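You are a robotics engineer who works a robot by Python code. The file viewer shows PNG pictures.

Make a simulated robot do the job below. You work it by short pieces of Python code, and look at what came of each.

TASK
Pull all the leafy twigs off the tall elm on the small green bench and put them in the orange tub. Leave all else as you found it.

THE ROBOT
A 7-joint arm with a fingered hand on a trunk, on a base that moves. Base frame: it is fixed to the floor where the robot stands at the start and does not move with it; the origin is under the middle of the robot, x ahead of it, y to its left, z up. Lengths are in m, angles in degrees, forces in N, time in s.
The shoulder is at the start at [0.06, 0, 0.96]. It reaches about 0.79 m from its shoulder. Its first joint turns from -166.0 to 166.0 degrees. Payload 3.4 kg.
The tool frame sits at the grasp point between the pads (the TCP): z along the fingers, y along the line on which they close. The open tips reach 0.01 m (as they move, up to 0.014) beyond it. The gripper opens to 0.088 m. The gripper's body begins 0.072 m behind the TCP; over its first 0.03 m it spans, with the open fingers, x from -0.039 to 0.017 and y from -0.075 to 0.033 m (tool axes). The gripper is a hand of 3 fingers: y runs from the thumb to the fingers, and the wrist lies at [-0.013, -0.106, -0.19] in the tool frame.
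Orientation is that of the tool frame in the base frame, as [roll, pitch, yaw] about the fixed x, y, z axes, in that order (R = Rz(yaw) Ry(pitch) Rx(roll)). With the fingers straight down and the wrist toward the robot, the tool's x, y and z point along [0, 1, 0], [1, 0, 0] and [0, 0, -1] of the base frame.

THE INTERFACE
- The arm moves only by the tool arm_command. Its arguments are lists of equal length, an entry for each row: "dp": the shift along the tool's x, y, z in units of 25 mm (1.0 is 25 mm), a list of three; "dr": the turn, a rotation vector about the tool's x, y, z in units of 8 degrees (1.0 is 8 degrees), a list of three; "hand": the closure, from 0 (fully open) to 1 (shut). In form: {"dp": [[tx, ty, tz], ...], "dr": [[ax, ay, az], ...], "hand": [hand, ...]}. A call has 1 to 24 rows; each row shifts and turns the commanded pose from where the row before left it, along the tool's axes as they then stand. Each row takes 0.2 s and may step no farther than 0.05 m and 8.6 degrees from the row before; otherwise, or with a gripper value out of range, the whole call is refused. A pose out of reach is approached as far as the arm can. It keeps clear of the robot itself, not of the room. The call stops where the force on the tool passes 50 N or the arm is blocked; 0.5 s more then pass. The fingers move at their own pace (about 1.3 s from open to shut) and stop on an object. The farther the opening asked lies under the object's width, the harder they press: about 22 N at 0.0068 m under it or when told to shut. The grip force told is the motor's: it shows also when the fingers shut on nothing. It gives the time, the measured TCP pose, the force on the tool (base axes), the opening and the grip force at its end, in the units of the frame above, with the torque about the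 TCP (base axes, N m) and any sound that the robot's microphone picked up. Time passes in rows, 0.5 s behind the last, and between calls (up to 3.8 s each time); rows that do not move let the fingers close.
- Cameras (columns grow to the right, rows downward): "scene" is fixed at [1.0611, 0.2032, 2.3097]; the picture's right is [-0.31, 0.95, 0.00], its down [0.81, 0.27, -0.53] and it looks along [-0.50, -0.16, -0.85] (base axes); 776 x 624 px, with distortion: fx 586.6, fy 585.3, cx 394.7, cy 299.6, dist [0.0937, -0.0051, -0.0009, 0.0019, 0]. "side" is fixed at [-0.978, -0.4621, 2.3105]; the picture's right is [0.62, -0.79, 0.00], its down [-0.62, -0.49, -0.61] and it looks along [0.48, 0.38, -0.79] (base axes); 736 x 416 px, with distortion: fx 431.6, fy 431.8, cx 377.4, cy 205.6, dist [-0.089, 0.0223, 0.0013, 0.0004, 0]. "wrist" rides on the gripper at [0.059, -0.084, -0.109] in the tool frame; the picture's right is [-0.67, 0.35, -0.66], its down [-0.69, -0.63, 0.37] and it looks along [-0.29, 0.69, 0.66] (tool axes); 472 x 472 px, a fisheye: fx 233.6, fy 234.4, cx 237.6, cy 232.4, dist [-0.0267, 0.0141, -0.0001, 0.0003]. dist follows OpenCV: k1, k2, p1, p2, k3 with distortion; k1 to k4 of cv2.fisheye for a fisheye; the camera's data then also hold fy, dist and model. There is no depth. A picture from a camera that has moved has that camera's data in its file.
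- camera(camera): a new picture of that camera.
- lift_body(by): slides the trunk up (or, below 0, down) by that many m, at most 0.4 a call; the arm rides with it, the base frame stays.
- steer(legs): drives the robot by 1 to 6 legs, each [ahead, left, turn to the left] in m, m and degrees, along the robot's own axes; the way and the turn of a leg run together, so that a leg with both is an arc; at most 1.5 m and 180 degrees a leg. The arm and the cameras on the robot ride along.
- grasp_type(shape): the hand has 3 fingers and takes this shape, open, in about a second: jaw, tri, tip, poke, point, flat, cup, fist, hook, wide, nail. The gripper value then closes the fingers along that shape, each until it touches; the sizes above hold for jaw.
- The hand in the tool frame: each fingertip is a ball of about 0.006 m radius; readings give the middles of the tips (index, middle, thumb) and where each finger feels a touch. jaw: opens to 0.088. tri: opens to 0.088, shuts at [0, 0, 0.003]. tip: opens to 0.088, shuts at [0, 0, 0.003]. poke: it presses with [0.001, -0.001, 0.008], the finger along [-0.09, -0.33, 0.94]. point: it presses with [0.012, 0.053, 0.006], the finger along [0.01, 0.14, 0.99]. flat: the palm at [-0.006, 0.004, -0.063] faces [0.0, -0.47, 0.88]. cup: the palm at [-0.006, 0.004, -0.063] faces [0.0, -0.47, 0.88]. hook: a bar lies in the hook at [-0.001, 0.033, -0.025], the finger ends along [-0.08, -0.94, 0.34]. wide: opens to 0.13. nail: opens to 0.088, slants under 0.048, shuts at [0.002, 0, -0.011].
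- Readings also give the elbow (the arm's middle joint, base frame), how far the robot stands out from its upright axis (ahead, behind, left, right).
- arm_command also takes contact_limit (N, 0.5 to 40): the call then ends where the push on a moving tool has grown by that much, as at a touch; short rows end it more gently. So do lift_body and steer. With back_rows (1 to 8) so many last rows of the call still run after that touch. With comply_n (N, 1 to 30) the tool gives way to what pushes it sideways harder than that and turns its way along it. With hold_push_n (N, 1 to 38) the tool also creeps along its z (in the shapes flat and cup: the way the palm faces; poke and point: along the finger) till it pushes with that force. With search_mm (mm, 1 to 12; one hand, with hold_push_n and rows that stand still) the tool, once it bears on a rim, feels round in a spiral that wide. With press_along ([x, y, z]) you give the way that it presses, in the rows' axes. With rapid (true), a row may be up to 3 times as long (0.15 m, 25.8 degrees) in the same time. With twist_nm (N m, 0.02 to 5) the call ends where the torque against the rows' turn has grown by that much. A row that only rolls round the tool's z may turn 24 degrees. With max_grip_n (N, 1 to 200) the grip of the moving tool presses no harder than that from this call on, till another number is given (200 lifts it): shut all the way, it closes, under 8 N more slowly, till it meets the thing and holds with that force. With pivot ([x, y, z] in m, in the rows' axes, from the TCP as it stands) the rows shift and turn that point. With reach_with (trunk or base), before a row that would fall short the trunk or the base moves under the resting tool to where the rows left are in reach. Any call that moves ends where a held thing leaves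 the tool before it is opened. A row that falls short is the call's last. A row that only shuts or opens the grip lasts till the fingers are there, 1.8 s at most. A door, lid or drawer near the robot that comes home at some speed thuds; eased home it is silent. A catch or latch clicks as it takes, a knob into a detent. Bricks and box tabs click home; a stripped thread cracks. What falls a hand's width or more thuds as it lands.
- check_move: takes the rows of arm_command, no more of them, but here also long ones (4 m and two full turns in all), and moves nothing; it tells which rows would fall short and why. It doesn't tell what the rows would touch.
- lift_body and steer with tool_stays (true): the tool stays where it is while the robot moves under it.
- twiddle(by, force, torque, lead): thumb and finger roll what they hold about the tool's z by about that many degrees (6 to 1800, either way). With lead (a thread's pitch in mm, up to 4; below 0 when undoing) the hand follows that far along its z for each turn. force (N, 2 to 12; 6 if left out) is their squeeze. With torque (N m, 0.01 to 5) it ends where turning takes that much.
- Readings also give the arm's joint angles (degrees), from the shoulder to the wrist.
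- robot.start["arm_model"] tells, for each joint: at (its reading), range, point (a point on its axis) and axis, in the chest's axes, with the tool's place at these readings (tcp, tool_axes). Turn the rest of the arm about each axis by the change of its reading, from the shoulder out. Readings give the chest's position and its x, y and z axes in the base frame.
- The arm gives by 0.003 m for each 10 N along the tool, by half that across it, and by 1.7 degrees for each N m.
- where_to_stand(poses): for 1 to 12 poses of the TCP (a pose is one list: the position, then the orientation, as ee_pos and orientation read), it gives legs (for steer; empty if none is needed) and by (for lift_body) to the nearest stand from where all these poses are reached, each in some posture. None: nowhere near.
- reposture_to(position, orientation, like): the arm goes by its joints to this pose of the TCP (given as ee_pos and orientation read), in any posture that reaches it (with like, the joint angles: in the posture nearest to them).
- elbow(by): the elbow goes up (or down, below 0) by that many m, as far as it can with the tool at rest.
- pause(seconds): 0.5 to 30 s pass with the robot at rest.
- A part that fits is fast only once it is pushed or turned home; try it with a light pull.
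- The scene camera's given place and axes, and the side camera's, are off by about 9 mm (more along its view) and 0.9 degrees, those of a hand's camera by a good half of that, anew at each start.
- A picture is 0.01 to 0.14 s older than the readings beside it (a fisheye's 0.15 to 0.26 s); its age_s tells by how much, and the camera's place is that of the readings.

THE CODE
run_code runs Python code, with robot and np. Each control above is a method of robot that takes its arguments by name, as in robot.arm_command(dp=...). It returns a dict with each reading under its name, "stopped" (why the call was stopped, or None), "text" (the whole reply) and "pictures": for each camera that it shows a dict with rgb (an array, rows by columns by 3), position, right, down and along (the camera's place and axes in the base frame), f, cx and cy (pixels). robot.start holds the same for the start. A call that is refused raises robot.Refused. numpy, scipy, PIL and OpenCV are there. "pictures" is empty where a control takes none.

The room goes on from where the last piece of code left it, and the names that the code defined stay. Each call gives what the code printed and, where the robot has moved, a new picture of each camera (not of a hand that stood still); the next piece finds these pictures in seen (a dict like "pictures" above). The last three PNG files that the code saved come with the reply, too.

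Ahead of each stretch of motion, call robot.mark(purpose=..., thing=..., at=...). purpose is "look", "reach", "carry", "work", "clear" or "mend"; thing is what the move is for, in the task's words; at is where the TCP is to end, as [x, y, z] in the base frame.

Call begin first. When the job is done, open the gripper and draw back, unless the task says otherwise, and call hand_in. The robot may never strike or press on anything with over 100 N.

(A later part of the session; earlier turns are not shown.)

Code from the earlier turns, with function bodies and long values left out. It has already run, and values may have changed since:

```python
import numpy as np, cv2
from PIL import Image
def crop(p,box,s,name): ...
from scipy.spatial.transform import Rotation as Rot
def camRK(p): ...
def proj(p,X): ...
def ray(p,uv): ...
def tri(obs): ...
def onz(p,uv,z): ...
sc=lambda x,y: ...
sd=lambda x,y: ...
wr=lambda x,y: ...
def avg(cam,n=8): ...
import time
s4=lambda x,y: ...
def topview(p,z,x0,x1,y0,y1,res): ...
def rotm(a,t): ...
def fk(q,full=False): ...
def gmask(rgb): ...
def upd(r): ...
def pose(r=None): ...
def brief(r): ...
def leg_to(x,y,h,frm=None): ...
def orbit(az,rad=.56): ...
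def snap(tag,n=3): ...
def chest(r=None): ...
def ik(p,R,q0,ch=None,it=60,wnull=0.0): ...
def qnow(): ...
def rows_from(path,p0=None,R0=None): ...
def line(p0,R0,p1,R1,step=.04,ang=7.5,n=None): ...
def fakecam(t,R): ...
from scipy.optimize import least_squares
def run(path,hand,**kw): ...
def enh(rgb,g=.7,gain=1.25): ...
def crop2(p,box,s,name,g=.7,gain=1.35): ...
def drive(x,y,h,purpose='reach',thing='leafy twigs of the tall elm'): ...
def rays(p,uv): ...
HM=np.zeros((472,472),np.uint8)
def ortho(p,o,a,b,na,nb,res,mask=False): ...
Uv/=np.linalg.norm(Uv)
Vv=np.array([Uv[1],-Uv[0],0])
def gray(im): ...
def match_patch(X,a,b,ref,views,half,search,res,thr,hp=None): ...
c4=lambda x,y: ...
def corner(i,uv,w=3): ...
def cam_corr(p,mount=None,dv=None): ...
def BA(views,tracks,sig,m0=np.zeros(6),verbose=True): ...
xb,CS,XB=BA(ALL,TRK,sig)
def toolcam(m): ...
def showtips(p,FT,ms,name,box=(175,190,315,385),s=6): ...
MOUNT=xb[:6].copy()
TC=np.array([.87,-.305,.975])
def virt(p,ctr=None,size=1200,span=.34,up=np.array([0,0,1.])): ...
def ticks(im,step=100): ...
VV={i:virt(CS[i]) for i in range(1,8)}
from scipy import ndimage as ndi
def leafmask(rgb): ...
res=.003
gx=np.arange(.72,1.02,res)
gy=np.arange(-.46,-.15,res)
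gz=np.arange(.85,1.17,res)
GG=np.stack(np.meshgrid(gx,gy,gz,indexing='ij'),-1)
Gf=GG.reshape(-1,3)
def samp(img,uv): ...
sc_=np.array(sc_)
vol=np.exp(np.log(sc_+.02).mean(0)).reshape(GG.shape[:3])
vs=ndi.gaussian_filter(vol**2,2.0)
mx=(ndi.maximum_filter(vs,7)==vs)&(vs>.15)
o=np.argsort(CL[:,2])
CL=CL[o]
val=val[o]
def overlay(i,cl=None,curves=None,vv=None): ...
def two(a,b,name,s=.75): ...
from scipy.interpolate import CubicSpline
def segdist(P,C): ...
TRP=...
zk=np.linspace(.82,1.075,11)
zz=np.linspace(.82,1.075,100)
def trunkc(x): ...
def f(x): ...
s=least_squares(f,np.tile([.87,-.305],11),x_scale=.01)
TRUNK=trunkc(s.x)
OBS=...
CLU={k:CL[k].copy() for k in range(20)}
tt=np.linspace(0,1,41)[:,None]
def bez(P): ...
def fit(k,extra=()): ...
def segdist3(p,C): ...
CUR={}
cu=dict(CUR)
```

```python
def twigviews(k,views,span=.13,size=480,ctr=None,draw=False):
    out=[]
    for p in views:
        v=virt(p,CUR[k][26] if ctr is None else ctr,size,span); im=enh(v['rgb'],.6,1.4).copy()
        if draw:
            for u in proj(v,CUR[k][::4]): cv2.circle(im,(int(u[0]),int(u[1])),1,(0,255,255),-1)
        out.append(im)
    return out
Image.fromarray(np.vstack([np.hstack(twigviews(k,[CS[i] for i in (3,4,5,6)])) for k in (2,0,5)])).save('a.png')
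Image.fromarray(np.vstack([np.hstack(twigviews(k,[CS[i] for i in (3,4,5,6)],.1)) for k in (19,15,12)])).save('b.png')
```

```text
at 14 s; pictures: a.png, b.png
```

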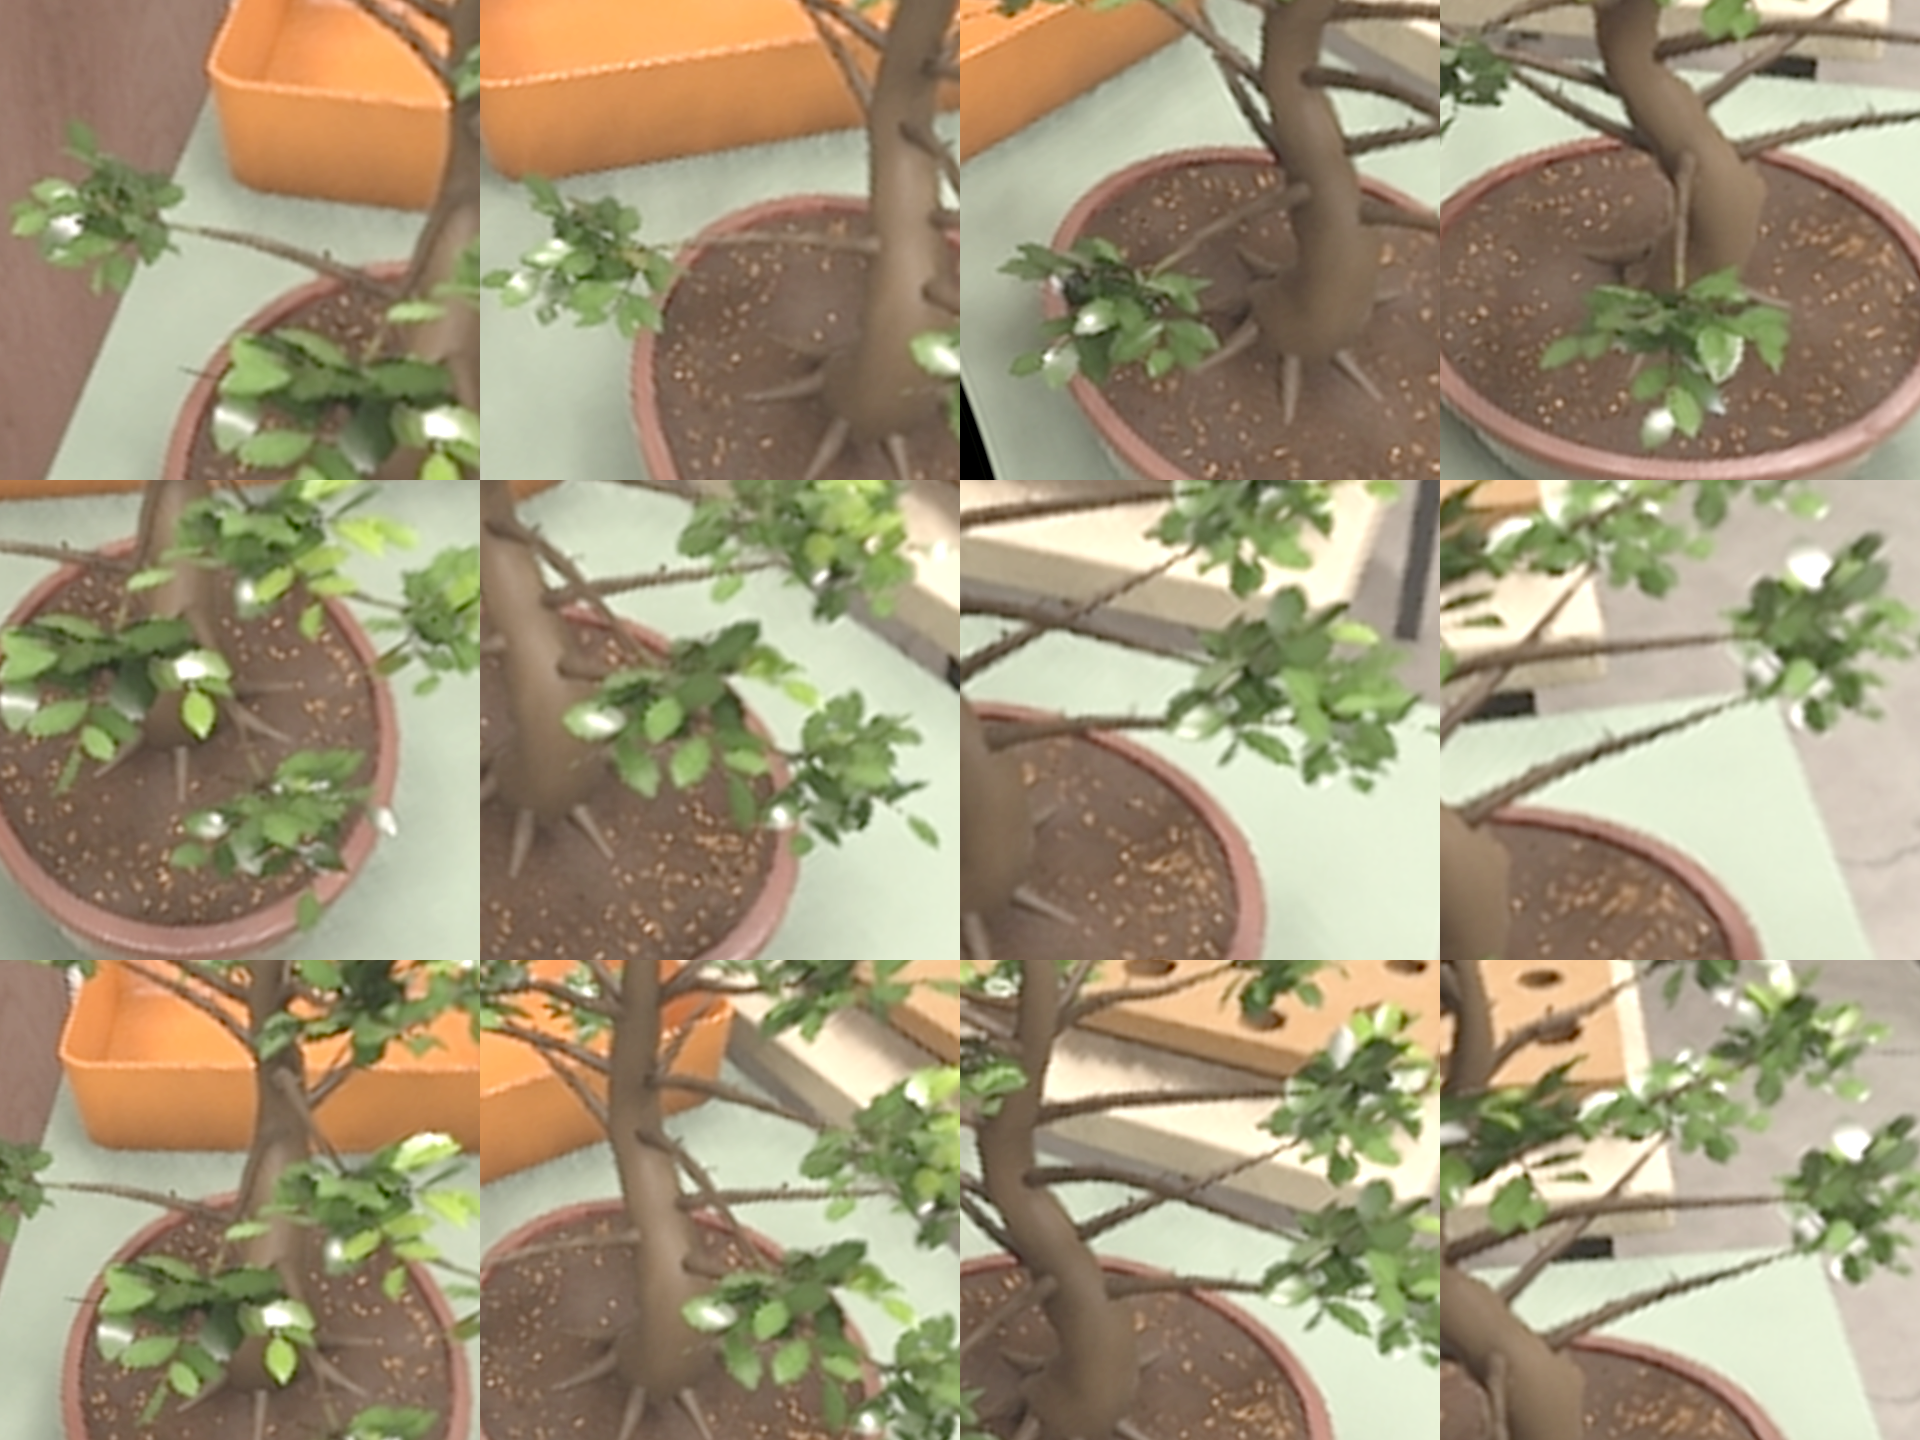

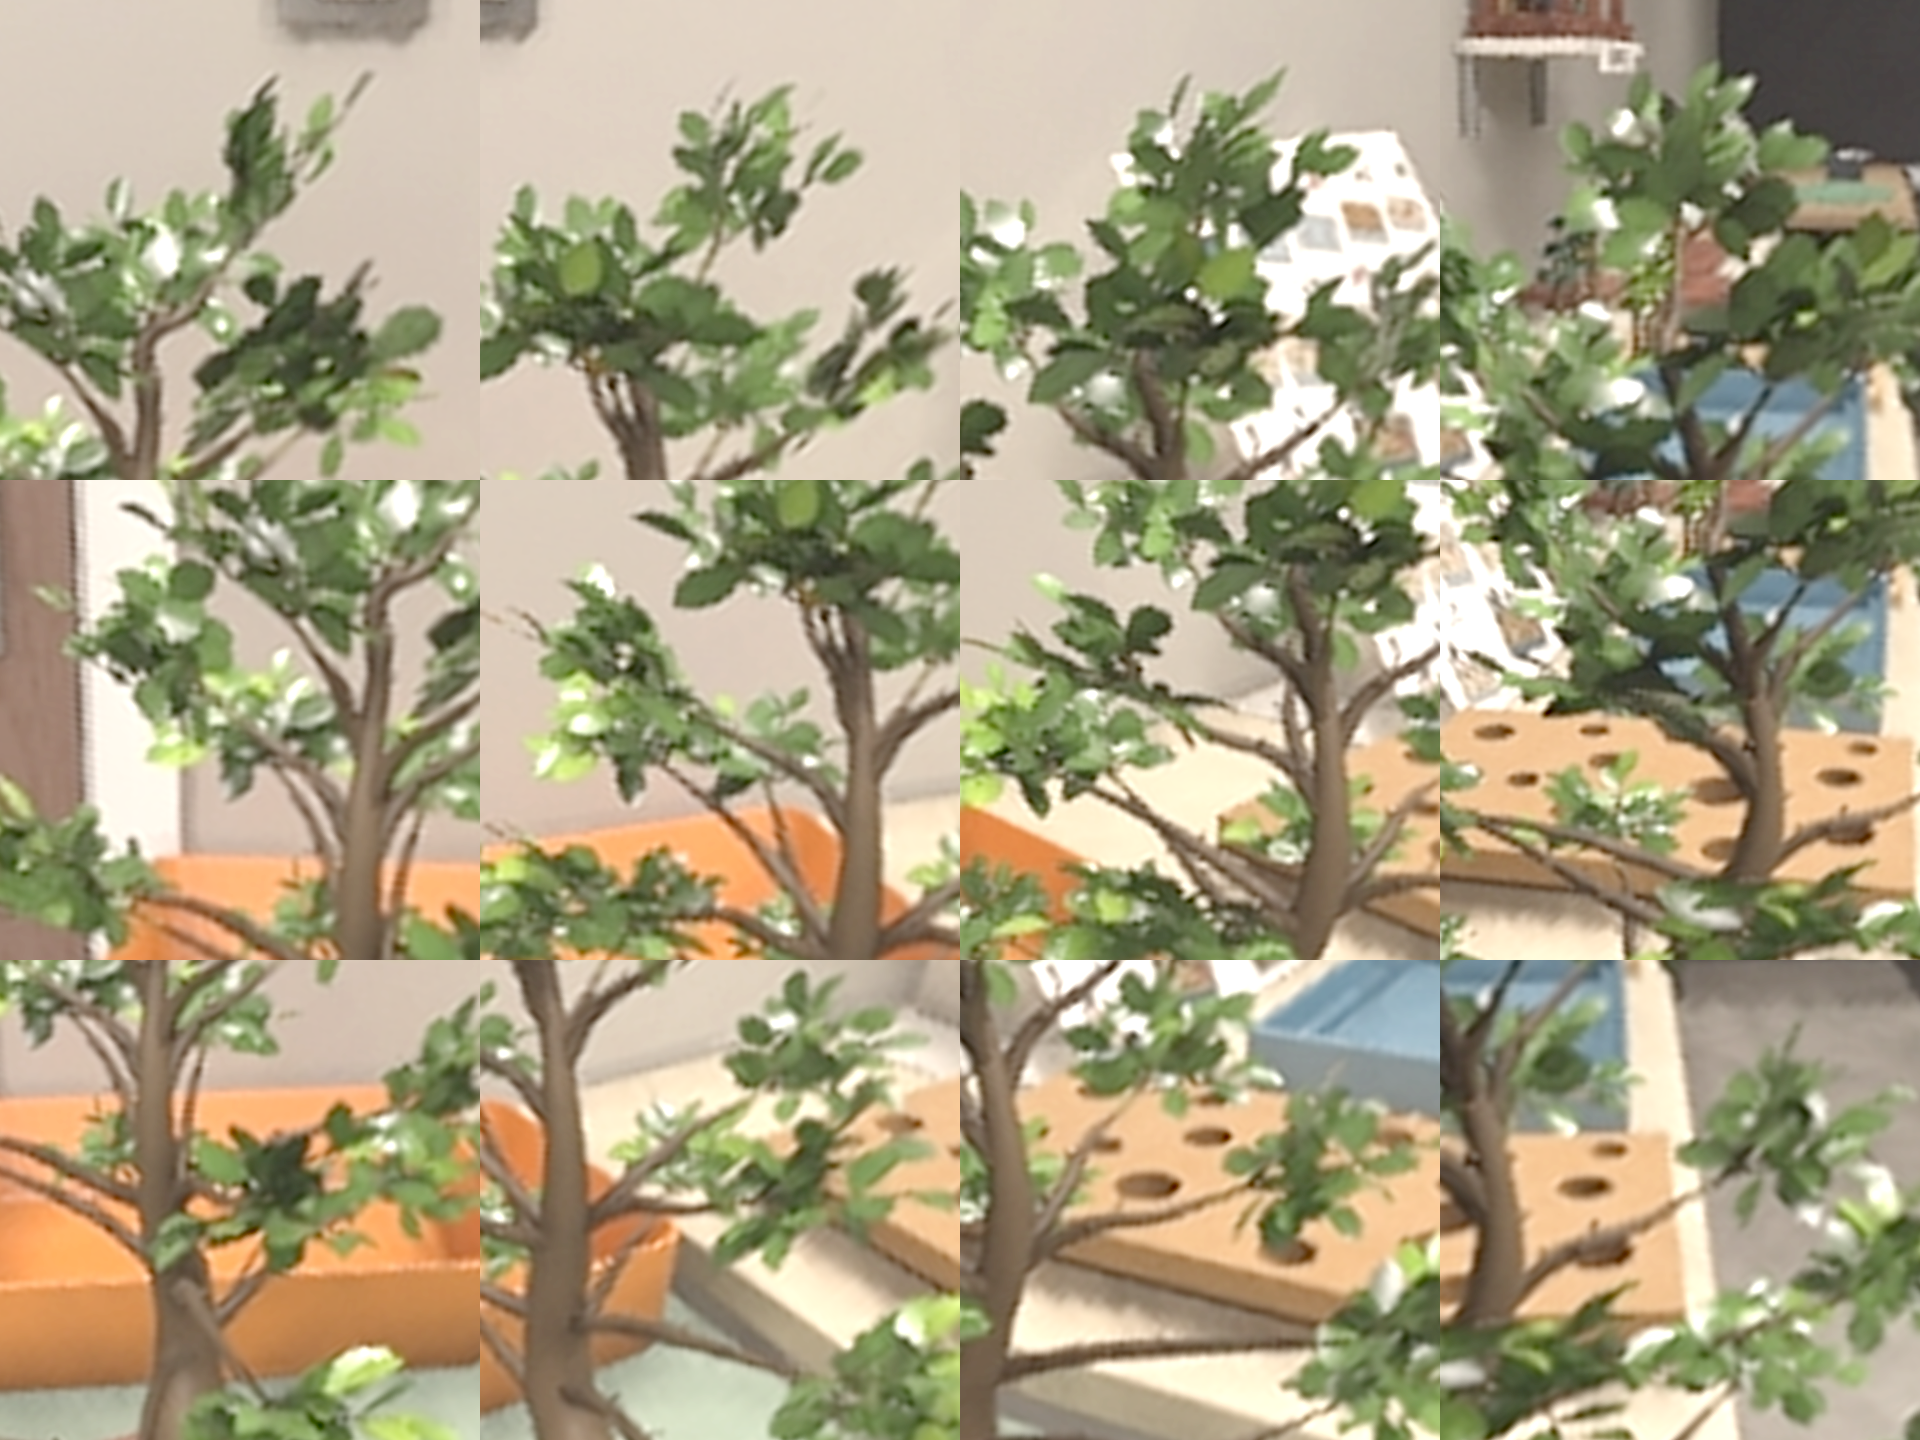

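```python
ims=[ortho(CS[i],np.array([.6247,-.2755,.84])-.06*Uv-.03*Vv,Vv,Uv,700,460,.001) for i in (7,1,4,3)]
Image.fromarray(np.vstack([np.hstack([ticks(enh(a),50) for a in ims[:2]]),np.hstack([ticks(enh(a),50) for a in ims[2:]])])).save('a.png')
c1=XB[36];c2=XB[37];print((c2-c1),np.degrees(np.arctan2(*(c2-c1)[1::-1])))
print('door handle',tri([(VV[2],(400,155)),(CS[1],(185,52))]), tri([(VV[2],(540,150)),(VV[3],(188,160))]))
```

```text
[0.2861 0.1824 0.0002] 32.50911193155289
door handle (array([ 1.3294, -0.4637,  1.0332]), [array([-15.6,  -6.8]), array([1.3, 2.1])]) (array([ 1.3097, -0.568 ,  1.0277]), [array([-0. , -2.2]), array([0.4, 2.4])])
at 14 s; pictures: a.png
```

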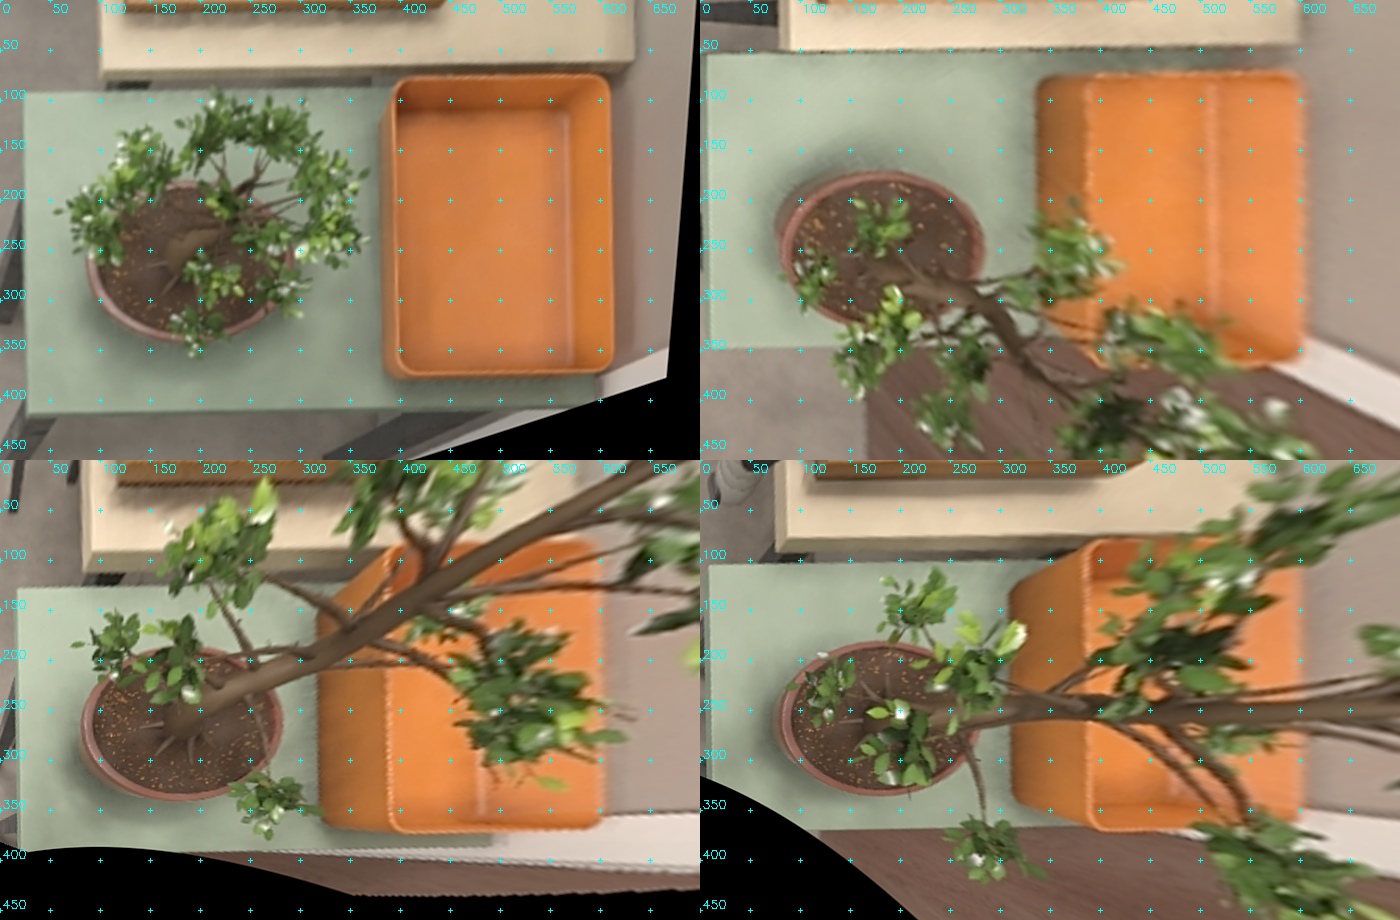

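```python
ang_=np.radians(32.9); Uv=np.array([np.cos(ang_),np.sin(ang_),0]); Vv=np.array([Uv[1],-Uv[0],0]); O=np.array([.6247,-.2755,0]); Z=np.array([0,0,1.])
def uvz(u,v,z): return O+u*Uv+v*Vv+z*Z
def touv(P): P=np.asarray(P); return np.stack([(P-O)@Uv,(P-O)@Vv,P[...,2]],-1)
def chain(pts,rs,step=.008):
    out=[]
    for a,b,ra,rb in zip(pts[:-1],pts[1:],rs[:-1],rs[1:]):
        a=np.array(a);b=np.array(b);n=max(1,int(np.linalg.norm(b-a)/max(step,.6*min(ra,rb))))
        for s in np.arange(n)/n: out.append(np.r_[a+(b-a)*s,ra+(rb-ra)*s])
    out.append(np.r_[pts[-1],rs[-1]]); return out
_hc={}
def handS(w):
    w=round(w,3)
    if w in _hc: return _hc[w]
    s=w/.088; L=lambda a,b:np.array(a)+(np.array(b)-a)*s; out=[]
    for x in (.005,-.009):
        xb_=x*1.3
        out+=chain([L([x,.006,.003],[x,.05,.003]),L([x,.017,-.01],[x,.054,-.015]),L([xb_,.031,-.032],[xb_,.05,-.04]),np.array([xb_,.022,-.07])],[.006,.007,.009,.011])
    out+=chain([L([0,-.007,.003],[0,-.05,.001]),L([0,-.018,-.018],[0,-.045,-.022]),L([0,-.03,-.05],[0,-.036,-.055]),np.array([0,-.03,-.095])],[.006,.008,.012,.015])
    nf=len(out)
    out+=chain([[-.008,.008,-.085],[-.01,-.03,-.1],[-.013,-.064,-.134],[-.013,-.106,-.19]],[.024,.032,.045,.05])
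    out+=chain([[.06,-.083,-.108],[.068,-.1,-.125],[.02,-.08,-.15]],[.02,.02,.012])
    _hc[w]=(np.array(out),nf); return _hc[w]
LEFT=set(range(20))
def treeS():
    tr=np.c_[TRUNK[::2],np.interp(TRUNK[::2,2],[.82,.86,.93,1.0,1.075],[.02,.014,.0095,.006,.003])]
    br=np.vstack([np.c_[CUR[k][:35:2],np.linspace(.003,.0012,18)] for k in CUR])
    own=np.r_[np.full(len(tr),-1),np.repeat(list(CUR),18)]
    return np.vstack([tr,br]),own
TS,TOWN=treeS()
def boxd(Q,lo,hi):
    c=(np.array(lo)+hi)/2;h=(np.array(hi)-lo)/2;d=np.abs(Q-c)-h
    return np.linalg.norm(np.maximum(d,0),axis=-1)+np.minimum(d.max(-1),0)
TUB=dict(u=.165,v=.47,hu=.1475,hv=.108,z=.838,f=.764)
def roomd(P):
    Q=touv(P); d=np.minimum(boxd(Q,[0,0,.6],[.34,.6,.762]),boxd(Q,[-1.2,.075,.6],[0.0,.62,.803]))
    d=np.minimum(d,boxd(Q,[-.27,.085,.8],[-.05,.42,.846]))
    d=np.minimum(d,.595-Q[...,1]); d=np.minimum(d,boxd(Q,[.39,.55,1.01],[.56,.63,1.05]))
    e=(np.hypot((Q[...,0]-.195)/.08,(Q[...,1]-.152)/.104)-1)*.09; dz=Q[...,2]-.835
    d=np.minimum(d,np.hypot(np.maximum(e,0),np.maximum(dz,0))+np.minimum(np.maximum(e,dz),0))
    a=np.abs(Q[...,0]-TUB['u'])-TUB['hu']+.005;b=np.abs(Q[...,1]-TUB['v'])-TUB['hv']+.005
    s=np.abs(np.hypot(np.maximum(a,0),np.maximum(b,0))+np.minimum(np.maximum(a,b),0))-.006
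    d=np.minimum(d,np.hypot(np.maximum(s,0),np.maximum(Q[...,2]-TUB['z'],0)))
    return d
from scipy.spatial.distance import cdist
def clear(t,R,w,k=None,left=None,q=None,ch=None,skip_own=True):
    H,nf=handS(w); P=H[:,:3]@R.T+t; r=H[:,3]
    if q is not None:
        cp,cR=ch or chest(); _,_,pts,_=fk(q,True); pts=pts@cR.T+cp
        A=np.array(chain([pts[1],pts[3],pts[4],pts[5]],[.06,.055,.045,.045])); P=np.vstack([P,A[:,:3]]); r=np.r_[r,A[:,3]]
    m=(TOWN!=k) if (k is not None and skip_own) else np.ones(len(TS),bool)
    dw=(cdist(P,TS[m,:3])-r[:,None]-TS[m,3]).min()
    ks=[j for j in (LEFT if left is None else left) if j!=k]
    dl=(cdist(P,np.array([CLU[j] for j in ks]))-r[:,None]-.021).min() if ks else 1.
    dr=(roomd(P)-r).min()
    return dw,dl,dr
def outdir(k):
    d=CUR[k][-1]-CUR[k][28]; return d/np.linalg.norm(d)
def graspR(k,beta,sgn,roll=0.):
    # beta: angle between the fingers and the inward branch direction (0 axial, 90 across from above); roll about the branch
    d=outdir(k); h=np.cross(Z,d); h/=np.linalg.norm(h); up=np.cross(d,h)
    Rr=Rot.from_rotvec(d*np.radians(roll)); h=Rr.apply(h); up=Rr.apply(up)
    z=-np.cos(np.radians(beta))*d-np.sin(np.radians(beta))*up; y=sgn*h
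    return np.c_[np.cross(y,z),y,z]
def mkchest(x,y,h,z): return np.array([x,y,z]),Rot.from_euler('z',h,degrees=True).as_matrix()
QN=np.radians([0,10,0,90,0,60,0])
def ik2(p,R,ch=None,q0=None):
    best=None
    for j7 in ([0,-100,100] if q0 is None else [None]):
        q=QN.copy() if q0 is None else q0
        if j7 is not None: q[6]=np.radians(j7)
        q,e=ik(p,R,q,ch,40)
        if e<1e-3: return q
    return None
t=time.time()
for rad,zs in ((.56,1.11),(.5,1.11),(.45,1.11),(.5,1.03)):
    ch=mkchest(.87+rad*np.cos(np.radians(30)),-.305+rad*np.sin(np.radians(30)),-150,zs); s=''
    for k in range(20):
        s+=' %d:'%k
        for sg in (1,-1):
            for b in (20,45,70):
                R=graspR(k,b,sg); s+='x' if ik2(CLU[k]+outdir(k)*.03,R,ch) is not None else '.'
            s+='|' if sg==1 else ''
    print(rad,zs,s)
print(time.time()-t)
```

```text
0.56 1.11  0:xxx|... 1:...|.xx 2:.xx|xxx 3:...|... 4:...|xxx 5:xxx|... 6:...|..x 7:xxx|... 8:xxx|.xx 9:...|xxx 10:.xx|xxx 11:...|... 12:xxx|... 13:xx.|xxx 14:...|..x 15:xxx|xxx 16:...|xxx 17:xxx|... 18:xxx|xx. 19:.xx|.xx
0.5 1.11  0:xxx|... 1:...|xxx 2:..x|xxx 3:..x|... 4:.xx|xxx 5:xxx|..x 6:..x|.xx 7:xxx|... 8:xxx|.xx 9:...|xxx 10:..x|xxx 11:...|..x 12:xxx|... 13:xxx|xxx 14:...|.xx 15:xxx|xxx 16:...|xxx 17:xxx|... 18:xxx|xxx 19:xxx|xxx
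0.45 1.11  0:xxx|..x 1:..x|xxx 2:...|.xx 3:.xx|..x 4:xxx|xxx 5:xxx|.xx 6:.xx|.xx 7:xxx|..x 8:xxx|..x 9:..x|xxx 10:..x|xxx 11:..x|..x 12:xxx|..x 13:xxx|xxx 14:..x|xxx 15:xxx|xxx 16:...|xxx 17:xxx|..x 18:xxx|xxx 19:xxx|xxx
0.5 1.03  0:xxx|... 1:...|xxx 2:..x|xxx 3:..x|... 4:...|xxx 5:xxx|... 6:..x|..x 7:xxx|... 8:xxx|.xx 9:...|xxx 10:.xx|xxx 11:...|... 12:xxx|... 13:xx.|xxx 14:...|.xx 15:xxx|xxx 16:...|xxx 17:xxx|... 18:xxx|xx. 19:.xx|xxx
5.7083351612091064
at 14 s; pictures: none, as the robot has not moved
```

```python
t,R=pose()
robot.mark(purpose='reach',thing='leafy twigs of the tall elm',at=(t+[0,0,.145]+.085*np.array([np.cos(np.radians(-149.8)),np.sin(np.radians(-149.8)),0])).tolist())
r=upd(robot.lift_body(by=.145)); brief(r)
r=upd(robot.steer(legs=[[.085,0,0]])); brief(r); print(r['stands out'])
p=snap('stand',5); CS.append(cam_corr(p,MOUNT))
v=virt(CS[-1],size=1000); Image.fromarray(overlay(0,CLU,CUR,vv=v)).save('a.png')
```

```text
{'stopped': None, 't': 16.5, 'ee_pos': [0.9385, -0.1367, 1.1973], 'orientation': [162.0, -0.1, -66.1], 'wrist_force': [-0.3, 0.2, 0.3], 'grip_width': 0.0877, 'grasp_force': 0.0, 'joint angles': [14.3, -29.3, -10.3, 125.8, 21.0, 32.0, -31.9], 'robot x, y, heading': [1.3458, -0.0228, -149.8], 'chest position': [1.3492, -0.0242, 1.1046]}
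{'stopped': None, 't': 17.9, 'ee_pos': [0.8648, -0.1808, 1.1966], 'orientation': [162.0, -0.2, -66.0], 'wrist_force': [0.2, -0.2, 0.4], 'grip_width': 0.0877, 'grasp_force': 0.1, 'joint angles': [14.4, -29.3, -10.2, 125.7, 21.0, 32.1, -31.8], 'robot x, y, heading': [1.2747, -0.0679, -149.9], 'chest position': [1.2744, -0.0672, 1.1036]}
[0.467, 0.263, 0.276, 0.271]
at 18 s; pictures: scene, wrist, side, a.png
```

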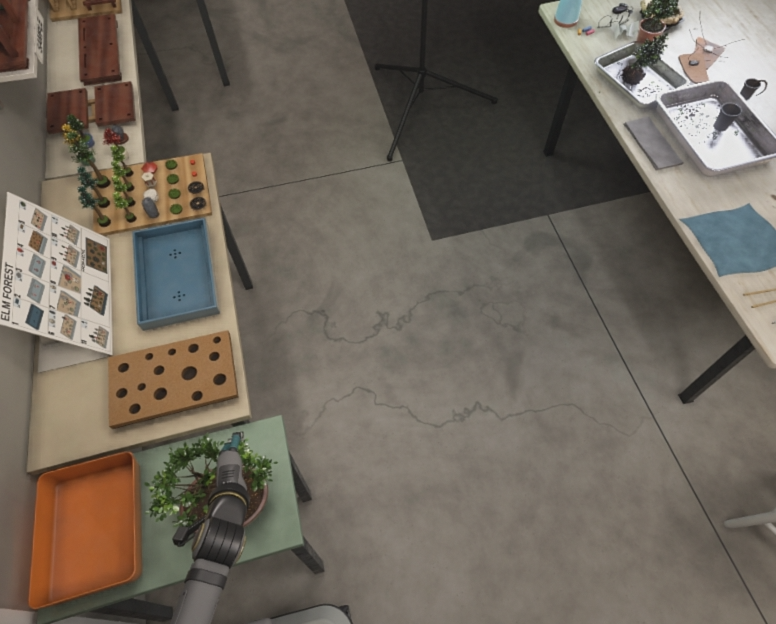

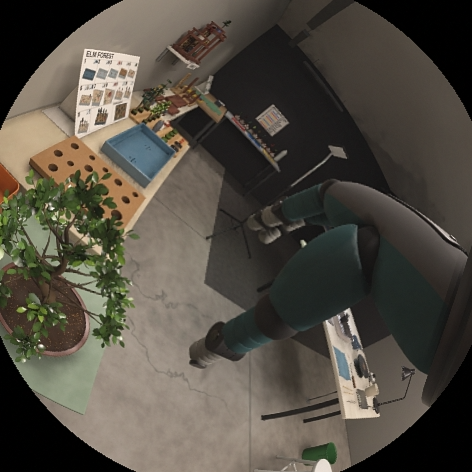

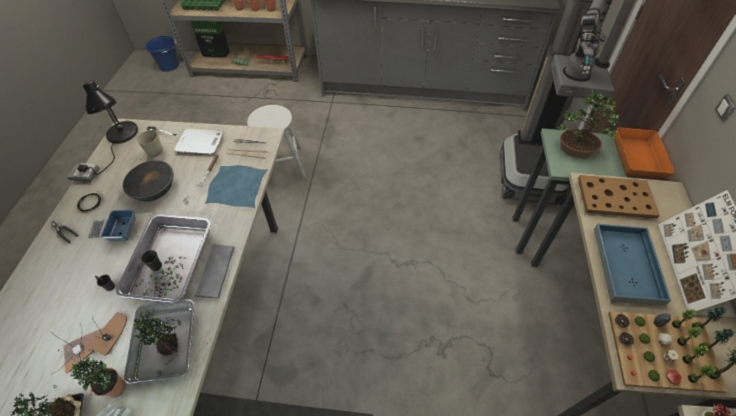

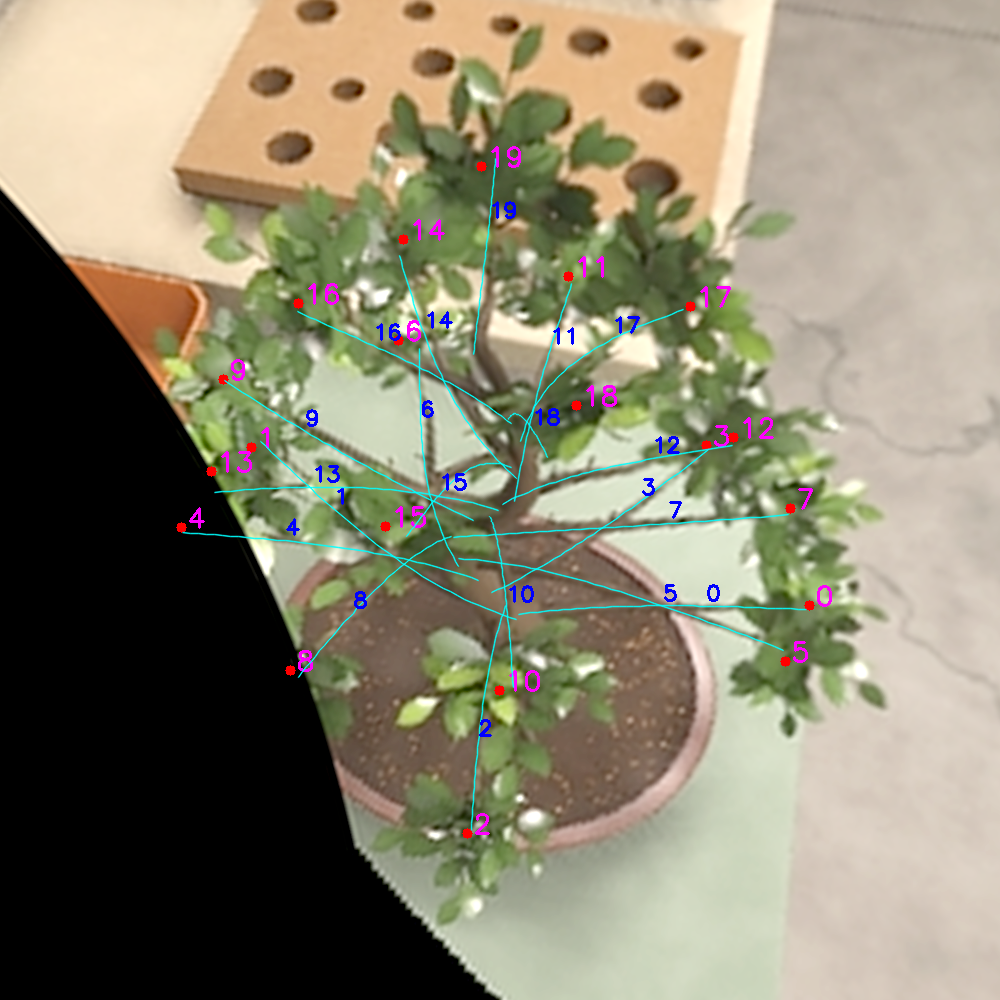

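```python
def rdist(A,B): return np.degrees(np.linalg.norm(Rot.from_matrix(A.T@B).as_rotvec()))
t,R=pose()
for k in (12,7,5,10,17,18):
    for sg in (1,-1):
        for b in (30,50,70,90):
            Rg=graspR(k,b,sg); g=CUR[k][-1]; q=ik2(g,Rg)
            if q is None: continue
            print(k,sg,b,np.round(clear(g,Rg,.056,k,q=q),3),round(rdist(R,Rg)),np.degrees(q).round())
```

```text
12 1 30 [0.038 0.022 0.171] 49 [ 29.  25.  -3. 102.  61.  65. -67.]
12 1 50 [0.037 0.011 0.174] 34 [ 23.  14.  -3. 111.  54.  47. -68.]
12 1 70 [ 0.022 -0.007  0.176] 26 [ 15.   6.  -3. 119.  40.  27. -62.]
12 1 90 [ 0.009 -0.02   0.175] 32 [  3.   1.  -3. 126. -19.  11. -10.]
12 -1 70 [ 0.021 -0.013  0.176] 160 [-11.  48. -25.  59.   3. 109. 155.]
12 -1 90 [-0.004 -0.022  0.173] 158 [-21.  47. -29.  67.  -7. 102. 169.]
7 1 30 [ 0.024 -0.001  0.137] 61 [ 36.  41.  -1.  90.  63.  77. -67.]
7 1 50 [ 0.023 -0.002  0.139] 45 [ 31.  29.  -2. 101.  58.  60. -73.]
7 1 70 [ 0.024 -0.002  0.141] 32 [ 26.  18.  -1. 112.  54.  41. -78.]
7 1 90 [ 0.024 -0.003  0.142] 29 [ 22.   9.   3. 122.  46.  19. -77.]
7 -1 70 [ 0.02  -0.004  0.142] 160 [ -2.  56. -24.  53.   8. 112. 142.]
7 -1 90 [ 0.004 -0.026  0.142] 157 [-11.  49. -24.  66.  -4. 100. 157.]
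5 1 30 [ 0.027 -0.002  0.111] 59 [ 36.  33.  -9. 116.  84.  69. -78.]
5 1 50 [ 0.027 -0.005  0.113] 40 [ 30.  21.  -9. 123.  80.  50. -81.]
5 1 70 [ 0.026 -0.011  0.115] 24 [ 23.  11.  -7. 128.  74.  28. -79.]
5 1 90 [ 0.019 -0.019  0.117] 18 [ 21.   6.   4. 132.  26.   6. -36.]
5 -1 50 [ 0.032 -0.     0.115] 173 [ 19.  54. -11.  63.  24. 112. 146.]
5 -1 70 [ 0.029 -0.007  0.117] 176 [  49.   62.   56.   68.  -27.  108. -172.]
5 -1 90 [ 0.018 -0.017  0.117] 179 [  31.   51.   34.   71.  -23.  103. -167.]
10 1 50 [0.038 0.012 0.173] 67 [ 20. -18.  30. 146. -49.  34. 128.]
10 1 70 [ 0.029 -0.     0.176] 67 [ -4.  -4.  10. 131. -45.  57. 113.]
10 1 90 [ 0.009 -0.015  0.175] 72 [-13.  10.   2. 115. -40.  74.  99.]
10 -1 30 [0.033 0.012 0.174] 114 [ 110.   26.   84.  130.   35.   55. -172.]
10 -1 50 [0.032 0.004 0.175] 114 [  16.    8.  -10.  119.   44.   74. -162.]
10 -1 70 [ 0.022 -0.008  0.176] 116 [  20.   16.    2.  105.   30.   82. -139.]
10 -1 90 [ 0.001 -0.024  0.174] 119 [  19.   28.    8.   91.   20.   94. -119.]
17 1 30 [0.035 0.01  0.222] 49 [ 25.  20.  -2.  97.  53.  69. -62.]
17 1 50 [0.036 0.009 0.224] 37 [ 18.   9.  -3. 106.  44.  52. -63.]
17 1 70 [0.032 0.003 0.226] 34 [  9.   0.  -4. 115.  29.  33. -57.]
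17 1 90 [ 0.015 -0.008  0.224] 40 [  1.  -5.  -1. 124. -17.  17. -20.]
17 -1 70 [ 0.024 -0.005  0.225] 151 [-15.  43. -21.  59.  -8. 111. 154.]
17 -1 90 [ 0.015 -0.014  0.223] 148 [-22.  39. -18.  69. -22. 104. 172.]
18 1 30 [ 0.023 -0.007  0.234] 60 [ 15. -20.  20. 136. -37.  34. 103.]
18 1 50 [ 0.023 -0.007  0.236] 59 [ -4.  -7.   7. 121. -41.  58.  96.]
18 1 70 [ 0.023 -0.007  0.236] 63 [-13.   7.   1. 106. -41.  77.  85.]
18 1 90 [ 0.023 -0.007  0.235] 73 [-18.  21.  -3.  92. -42.  93.  74.]
18 -1 30 [ 0.021 -0.009  0.235] 122 [  19.   12.   -4.  102.   41.   87. -158.]
18 -1 50 [ 0.021 -0.008  0.237] 124 [  21.   21.    6.   88.   27.   95. -136.]
18 -1 70 [ 0.018 -0.009  0.235] 127 [  19.   33.   13.   72.   17.  108. -117.]
at 18 s; pictures: none, as the robot has not moved
```

```python
from scipy.spatial.transform import Slerp
def spline(pts,Rs,step=.042,ang=7.8,rnd=.04,ease=(True,True),nmin=1):
    # polyline with rounded corners; orientations given per waypoint (None = interpolate)
    pts=[np.array(p,float) for p in pts]; L=np.r_[0,np.cumsum([max(1e-6,np.linalg.norm(b-a)) for a,b in zip(pts[:-1],pts[1:])])]
    s=np.linspace(0,L[-1],400); P=np.array([np.interp(s,L,[p[i] for p in pts]) for i in range(3)]).T
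    for j in range(1,len(pts)-1):
        r=rnd[j-1] if isinstance(rnd,(list,tuple)) else rnd
        r=min(r,.5*(L[j]-L[j-1]),.5*(L[j+1]-L[j]))
        if r<1e-4: continue
        a=pts[j]+(pts[j-1]-pts[j])/(L[j]-L[j-1])*r; b=pts[j]+(pts[j+1]-pts[j])/(L[j+1]-L[j])*r
        m=np.abs(s-L[j])<r; u=((s[m]-L[j]+r)/(2*r))[:,None]; P[m]=(1-u)**2*a+2*u*(1-u)*pts[j]+u*u*b
    idx=[i for i,R in enumerate(Rs) if R is not None]
    RR=Slerp(L[idx],Rot.from_matrix([Rs[i] for i in idx]))(np.clip(s,L[idx[0]],L[idx[-1]]))
    dl=np.linalg.norm(np.diff(P,axis=0),axis=1); da=np.degrees((RR[:-1].inv()*RR[1:]).magnitude()); sm=.5*(s[1:]+s[:-1])
    st=np.full(len(dl),step)
    if ease[0]: st=np.minimum(st,.012+.55*sm)
    if ease[1]: st=np.minimum(st,.008+.5*(L[-1]-sm))
    c=np.r_[0,np.cumsum(np.maximum(dl/st,da/ang)+1e-9)]; n=max(nmin,int(np.ceil(c[-1])))
    ii=np.interp(np.arange(1,n+1)/n*c[-1],c,np.arange(400))
    RI=Slerp(np.arange(400),RR)(ii).as_matrix()
    return [(np.array([np.interp(i,np.arange(400),P[:,a]) for a in range(3)]),R) for i,R in zip(ii,RI)]
def hval(w): return float(np.clip(1-w/.088,0,1))
def audit(path,w,k=None,left=None,q=None,pr=True,skip_own=True):
    q=qnow() if q is None else q; out=[];qs=[];emax=0;jump=0
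    ws=w if not np.isscalar(w) else [w]*len(path)
    for (p,R),w_ in zip(path,ws):
        q2,e=ik(p,R,q); jump=max(jump,np.degrees(np.abs(q2-q).max())); q=q2; emax=max(emax,e); qs.append(q); out.append(clear(p,R,w_,k,left,q,skip_own=skip_own))
    out=np.array(out)
    if pr: print('rows',len(path),'min clear wood/leaf/room',out.min(0).round(3),'at',out.argmin(0),'ikerr %.4f jump %.0f'%(emax,jump),np.degrees(q).round())
    return out,emax,jump,q
k=12; Rg=graspR(k,42,1); g=CUR[k][-1]+[0,0,.001]
t,R=pose(); pre=g-Rg[:,2]*.045
path=spline([t,pre-Rg[:,2]*.05,pre],[R,Rg,Rg])
ws=np.linspace(.088,.056,len(path)); audit(path,ws,k)
dp,dr=rows_from(path); print(robot.check_move(dp=dp,dr=dr,hand=[0]*len(dp))['text'])
robot.mark(purpose='reach',thing='leafy twig',at=g.tolist())
r=run(path,[hval(w) for w in ws]); brief(r); print(pre,pose()[0]-pre,rdist(pose()[1],Rg),r['fingertips'])
def look(tag,n=3):
    p=snap(tag,n); c=cam_corr(p,MOUNT); CS.append(c); return c
def handmarks(im,v,t,R,col=(255,255,0)):
    for a in ([0,.03,0],[0,-.03,0]):
        u=proj(v,[t,t+R@a]).astype(np.int32); cv2.polylines(im,[u],False,col,1,cv2.LINE_AA)
    cv2.circle(im,tuple(proj(v,t)[0].astype(int).tolist()),4,col,1)
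c=look('pre12'); v=virt(c,g,900,.16); im=overlay(0,CLU,CUR,vv=v); handmarks(im,v,g,Rg); Image.fromarray(im).save('a.png')
```

```text
rows 9 min clear wood/leaf/room [0.045 0.023 0.214] at [8 8 8] ikerr 0.0002 jump 10 [  3.  20. -32. 101.  61.  67. -66.]
every row is in reach
fingertips at the last pose, as now bent (base frame): [[0.78, -0.274, 1.062], [0.771, -0.266, 1.055], [0.849, -0.203, 1.061]]
{'stopped': None, 't': 20.2, 'ee_pos': [0.8134, -0.2357, 1.0631], 'orientation': [179.9, -26.4, -46.3], 'wrist_force': [0.9, 1.1, 0.5], 'grip_width': 0.0538, 'grasp_force': 0.0, 'joint angles': [6.6, 19.1, -28.5, 101.1, 59.7, 65.6, -65.6], 'robot x, y, heading': [1.2748, -0.0679, -149.9], 'chest position': [1.2741, -0.0672, 1.1036]}
[ 0.8112 -0.2376  1.0615] [0.0022 0.0019 0.0016] 0.3166830503381328 [[0.0056, 0.0326, 0.0029], [-0.0092, 0.0331, 0.0023], [-0.0001, -0.0319, 0.0023]]
at 20 s; pictures: scene, wrist, side, a.png
```

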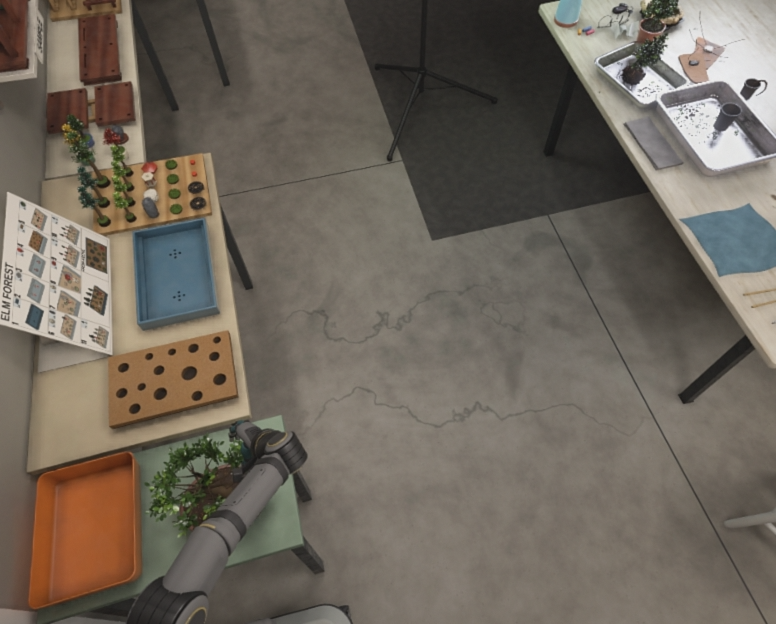

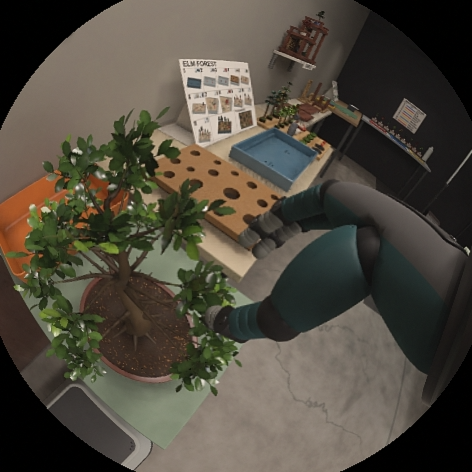

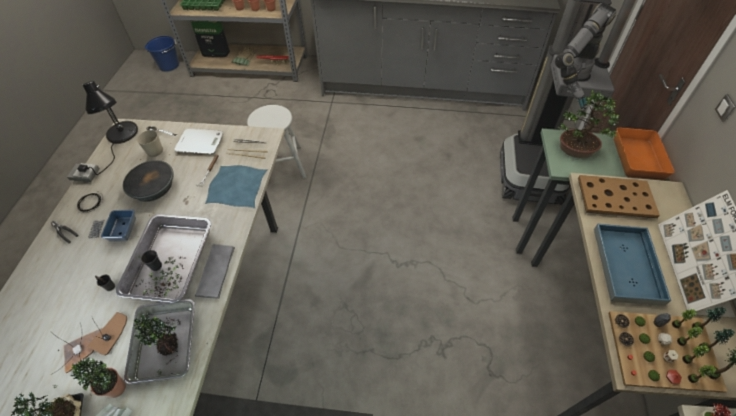

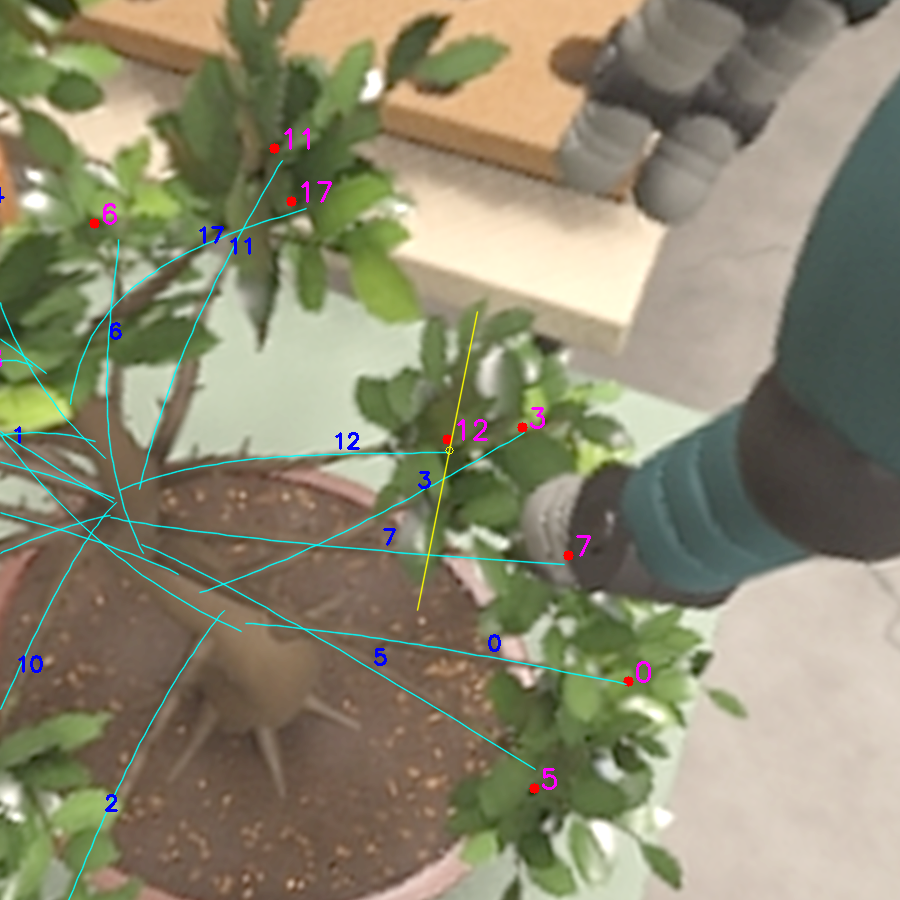

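```python
t,R=pose()
path=spline([t,g],[R,Rg],step=.012,ease=(False,False))
r=run(path,hval(.056),contact_limit=3.); print(r['text']); print(pose()[0]-g)
c=look('at12',2); v=virt(c,g,700,.12); a=overlay(0,None,{12:CUR[12]},vv=v); handmarks(a,v,*pose())
if not r['stopped']:
    robot.mark(purpose='work',thing='leafy twig',at=g.tolist())
    r=upd(robot.arm_command(dp=[[0,0,0]],dr=[[0,0,0]],hand=[1.],max_grip_n=10)); print(r['text'])
    c=look('shut12',2); v=virt(c,g,700,.12); b=overlay(0,None,{12:CUR[12]},vv=v)
    a=np.hstack([a,b])
Image.fromarray(a).save('a.png')
```

```text
t: 22.5
ee_pos: [0.8247, -0.2525, 1.0198]
orientation: [-179.7, -27.2, -46.5]
wrist_force: [-0.2, 0.0, 0.5]
torque: [0.0, -0.04, 0.01]
grip_width: 0.0568
grasp_force: 0.1
shape: jaw
fingertips: [[0.0048, 0.0336, 0.0025], [-0.0086, 0.0334, 0.0032], [-0.0004, -0.0353, 0.0025]]
joint angles: [6.0, 21.2, -25.9, 106.7, 64.2, 60.2, -71.1]
elbow: [1.1027, -0.1338, 1.3357]
joints allow a turn about the tool's z of: [160.0, -100.0]
trunk travel left (down, up): [-0.578, 0.012]
robot x, y, heading: [1.2748, -0.0679, -149.9]
stands out: [0.546, 0.263, 0.276, 0.271]
chest position: [1.2741, -0.0672, 1.1036]
chest axes: [[-0.8632, -0.5049, 0.0003], [0.5049, -0.8632, -0.0003], [0.0004, -0.0001, 1.0]]
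[-0.0004 -0.0003 -0.0015]
t: 23.9
ee_pos: [0.8245, -0.2523, 1.0198]
orientation: [-179.7, -27.1, -46.5]
wrist_force: [0.2, 0.0, 0.6]
mean force: [-0.52, -0.58, 0.19]
torque: [-0.05, -0.02, -0.02]
grip_width: 0.0458
grasp_force: 0.1
shape: jaw
fingertips: [[0.0054, 0.037, 0.0047], [-0.0098, 0.016, 0.0032], [0.0002, -0.0303, 0.0023]]
joint angles: [6.0, 21.2, -26.0, 106.7, 64.2, 60.2, -71.0]
elbow: [1.1027, -0.1338, 1.3357]
joints allow a turn about the tool's z of: [160.0, -100.0]
trunk travel left (down, up): [-0.578, 0.012]
robot x, y, heading: [1.2748, -0.0678, -149.9]
stands out: [0.535, 0.263, 0.276, 0.271]
chest position: [1.2741, -0.0672, 1.1036]
chest axes: [[-0.8632, -0.5049, 0.0002], [0.5049, -0.8632, -0.0003], [0.0004, -0.0001, 1.0]]
heard: pop
at 25 s; pictures: scene, wrist, side, a.png
```

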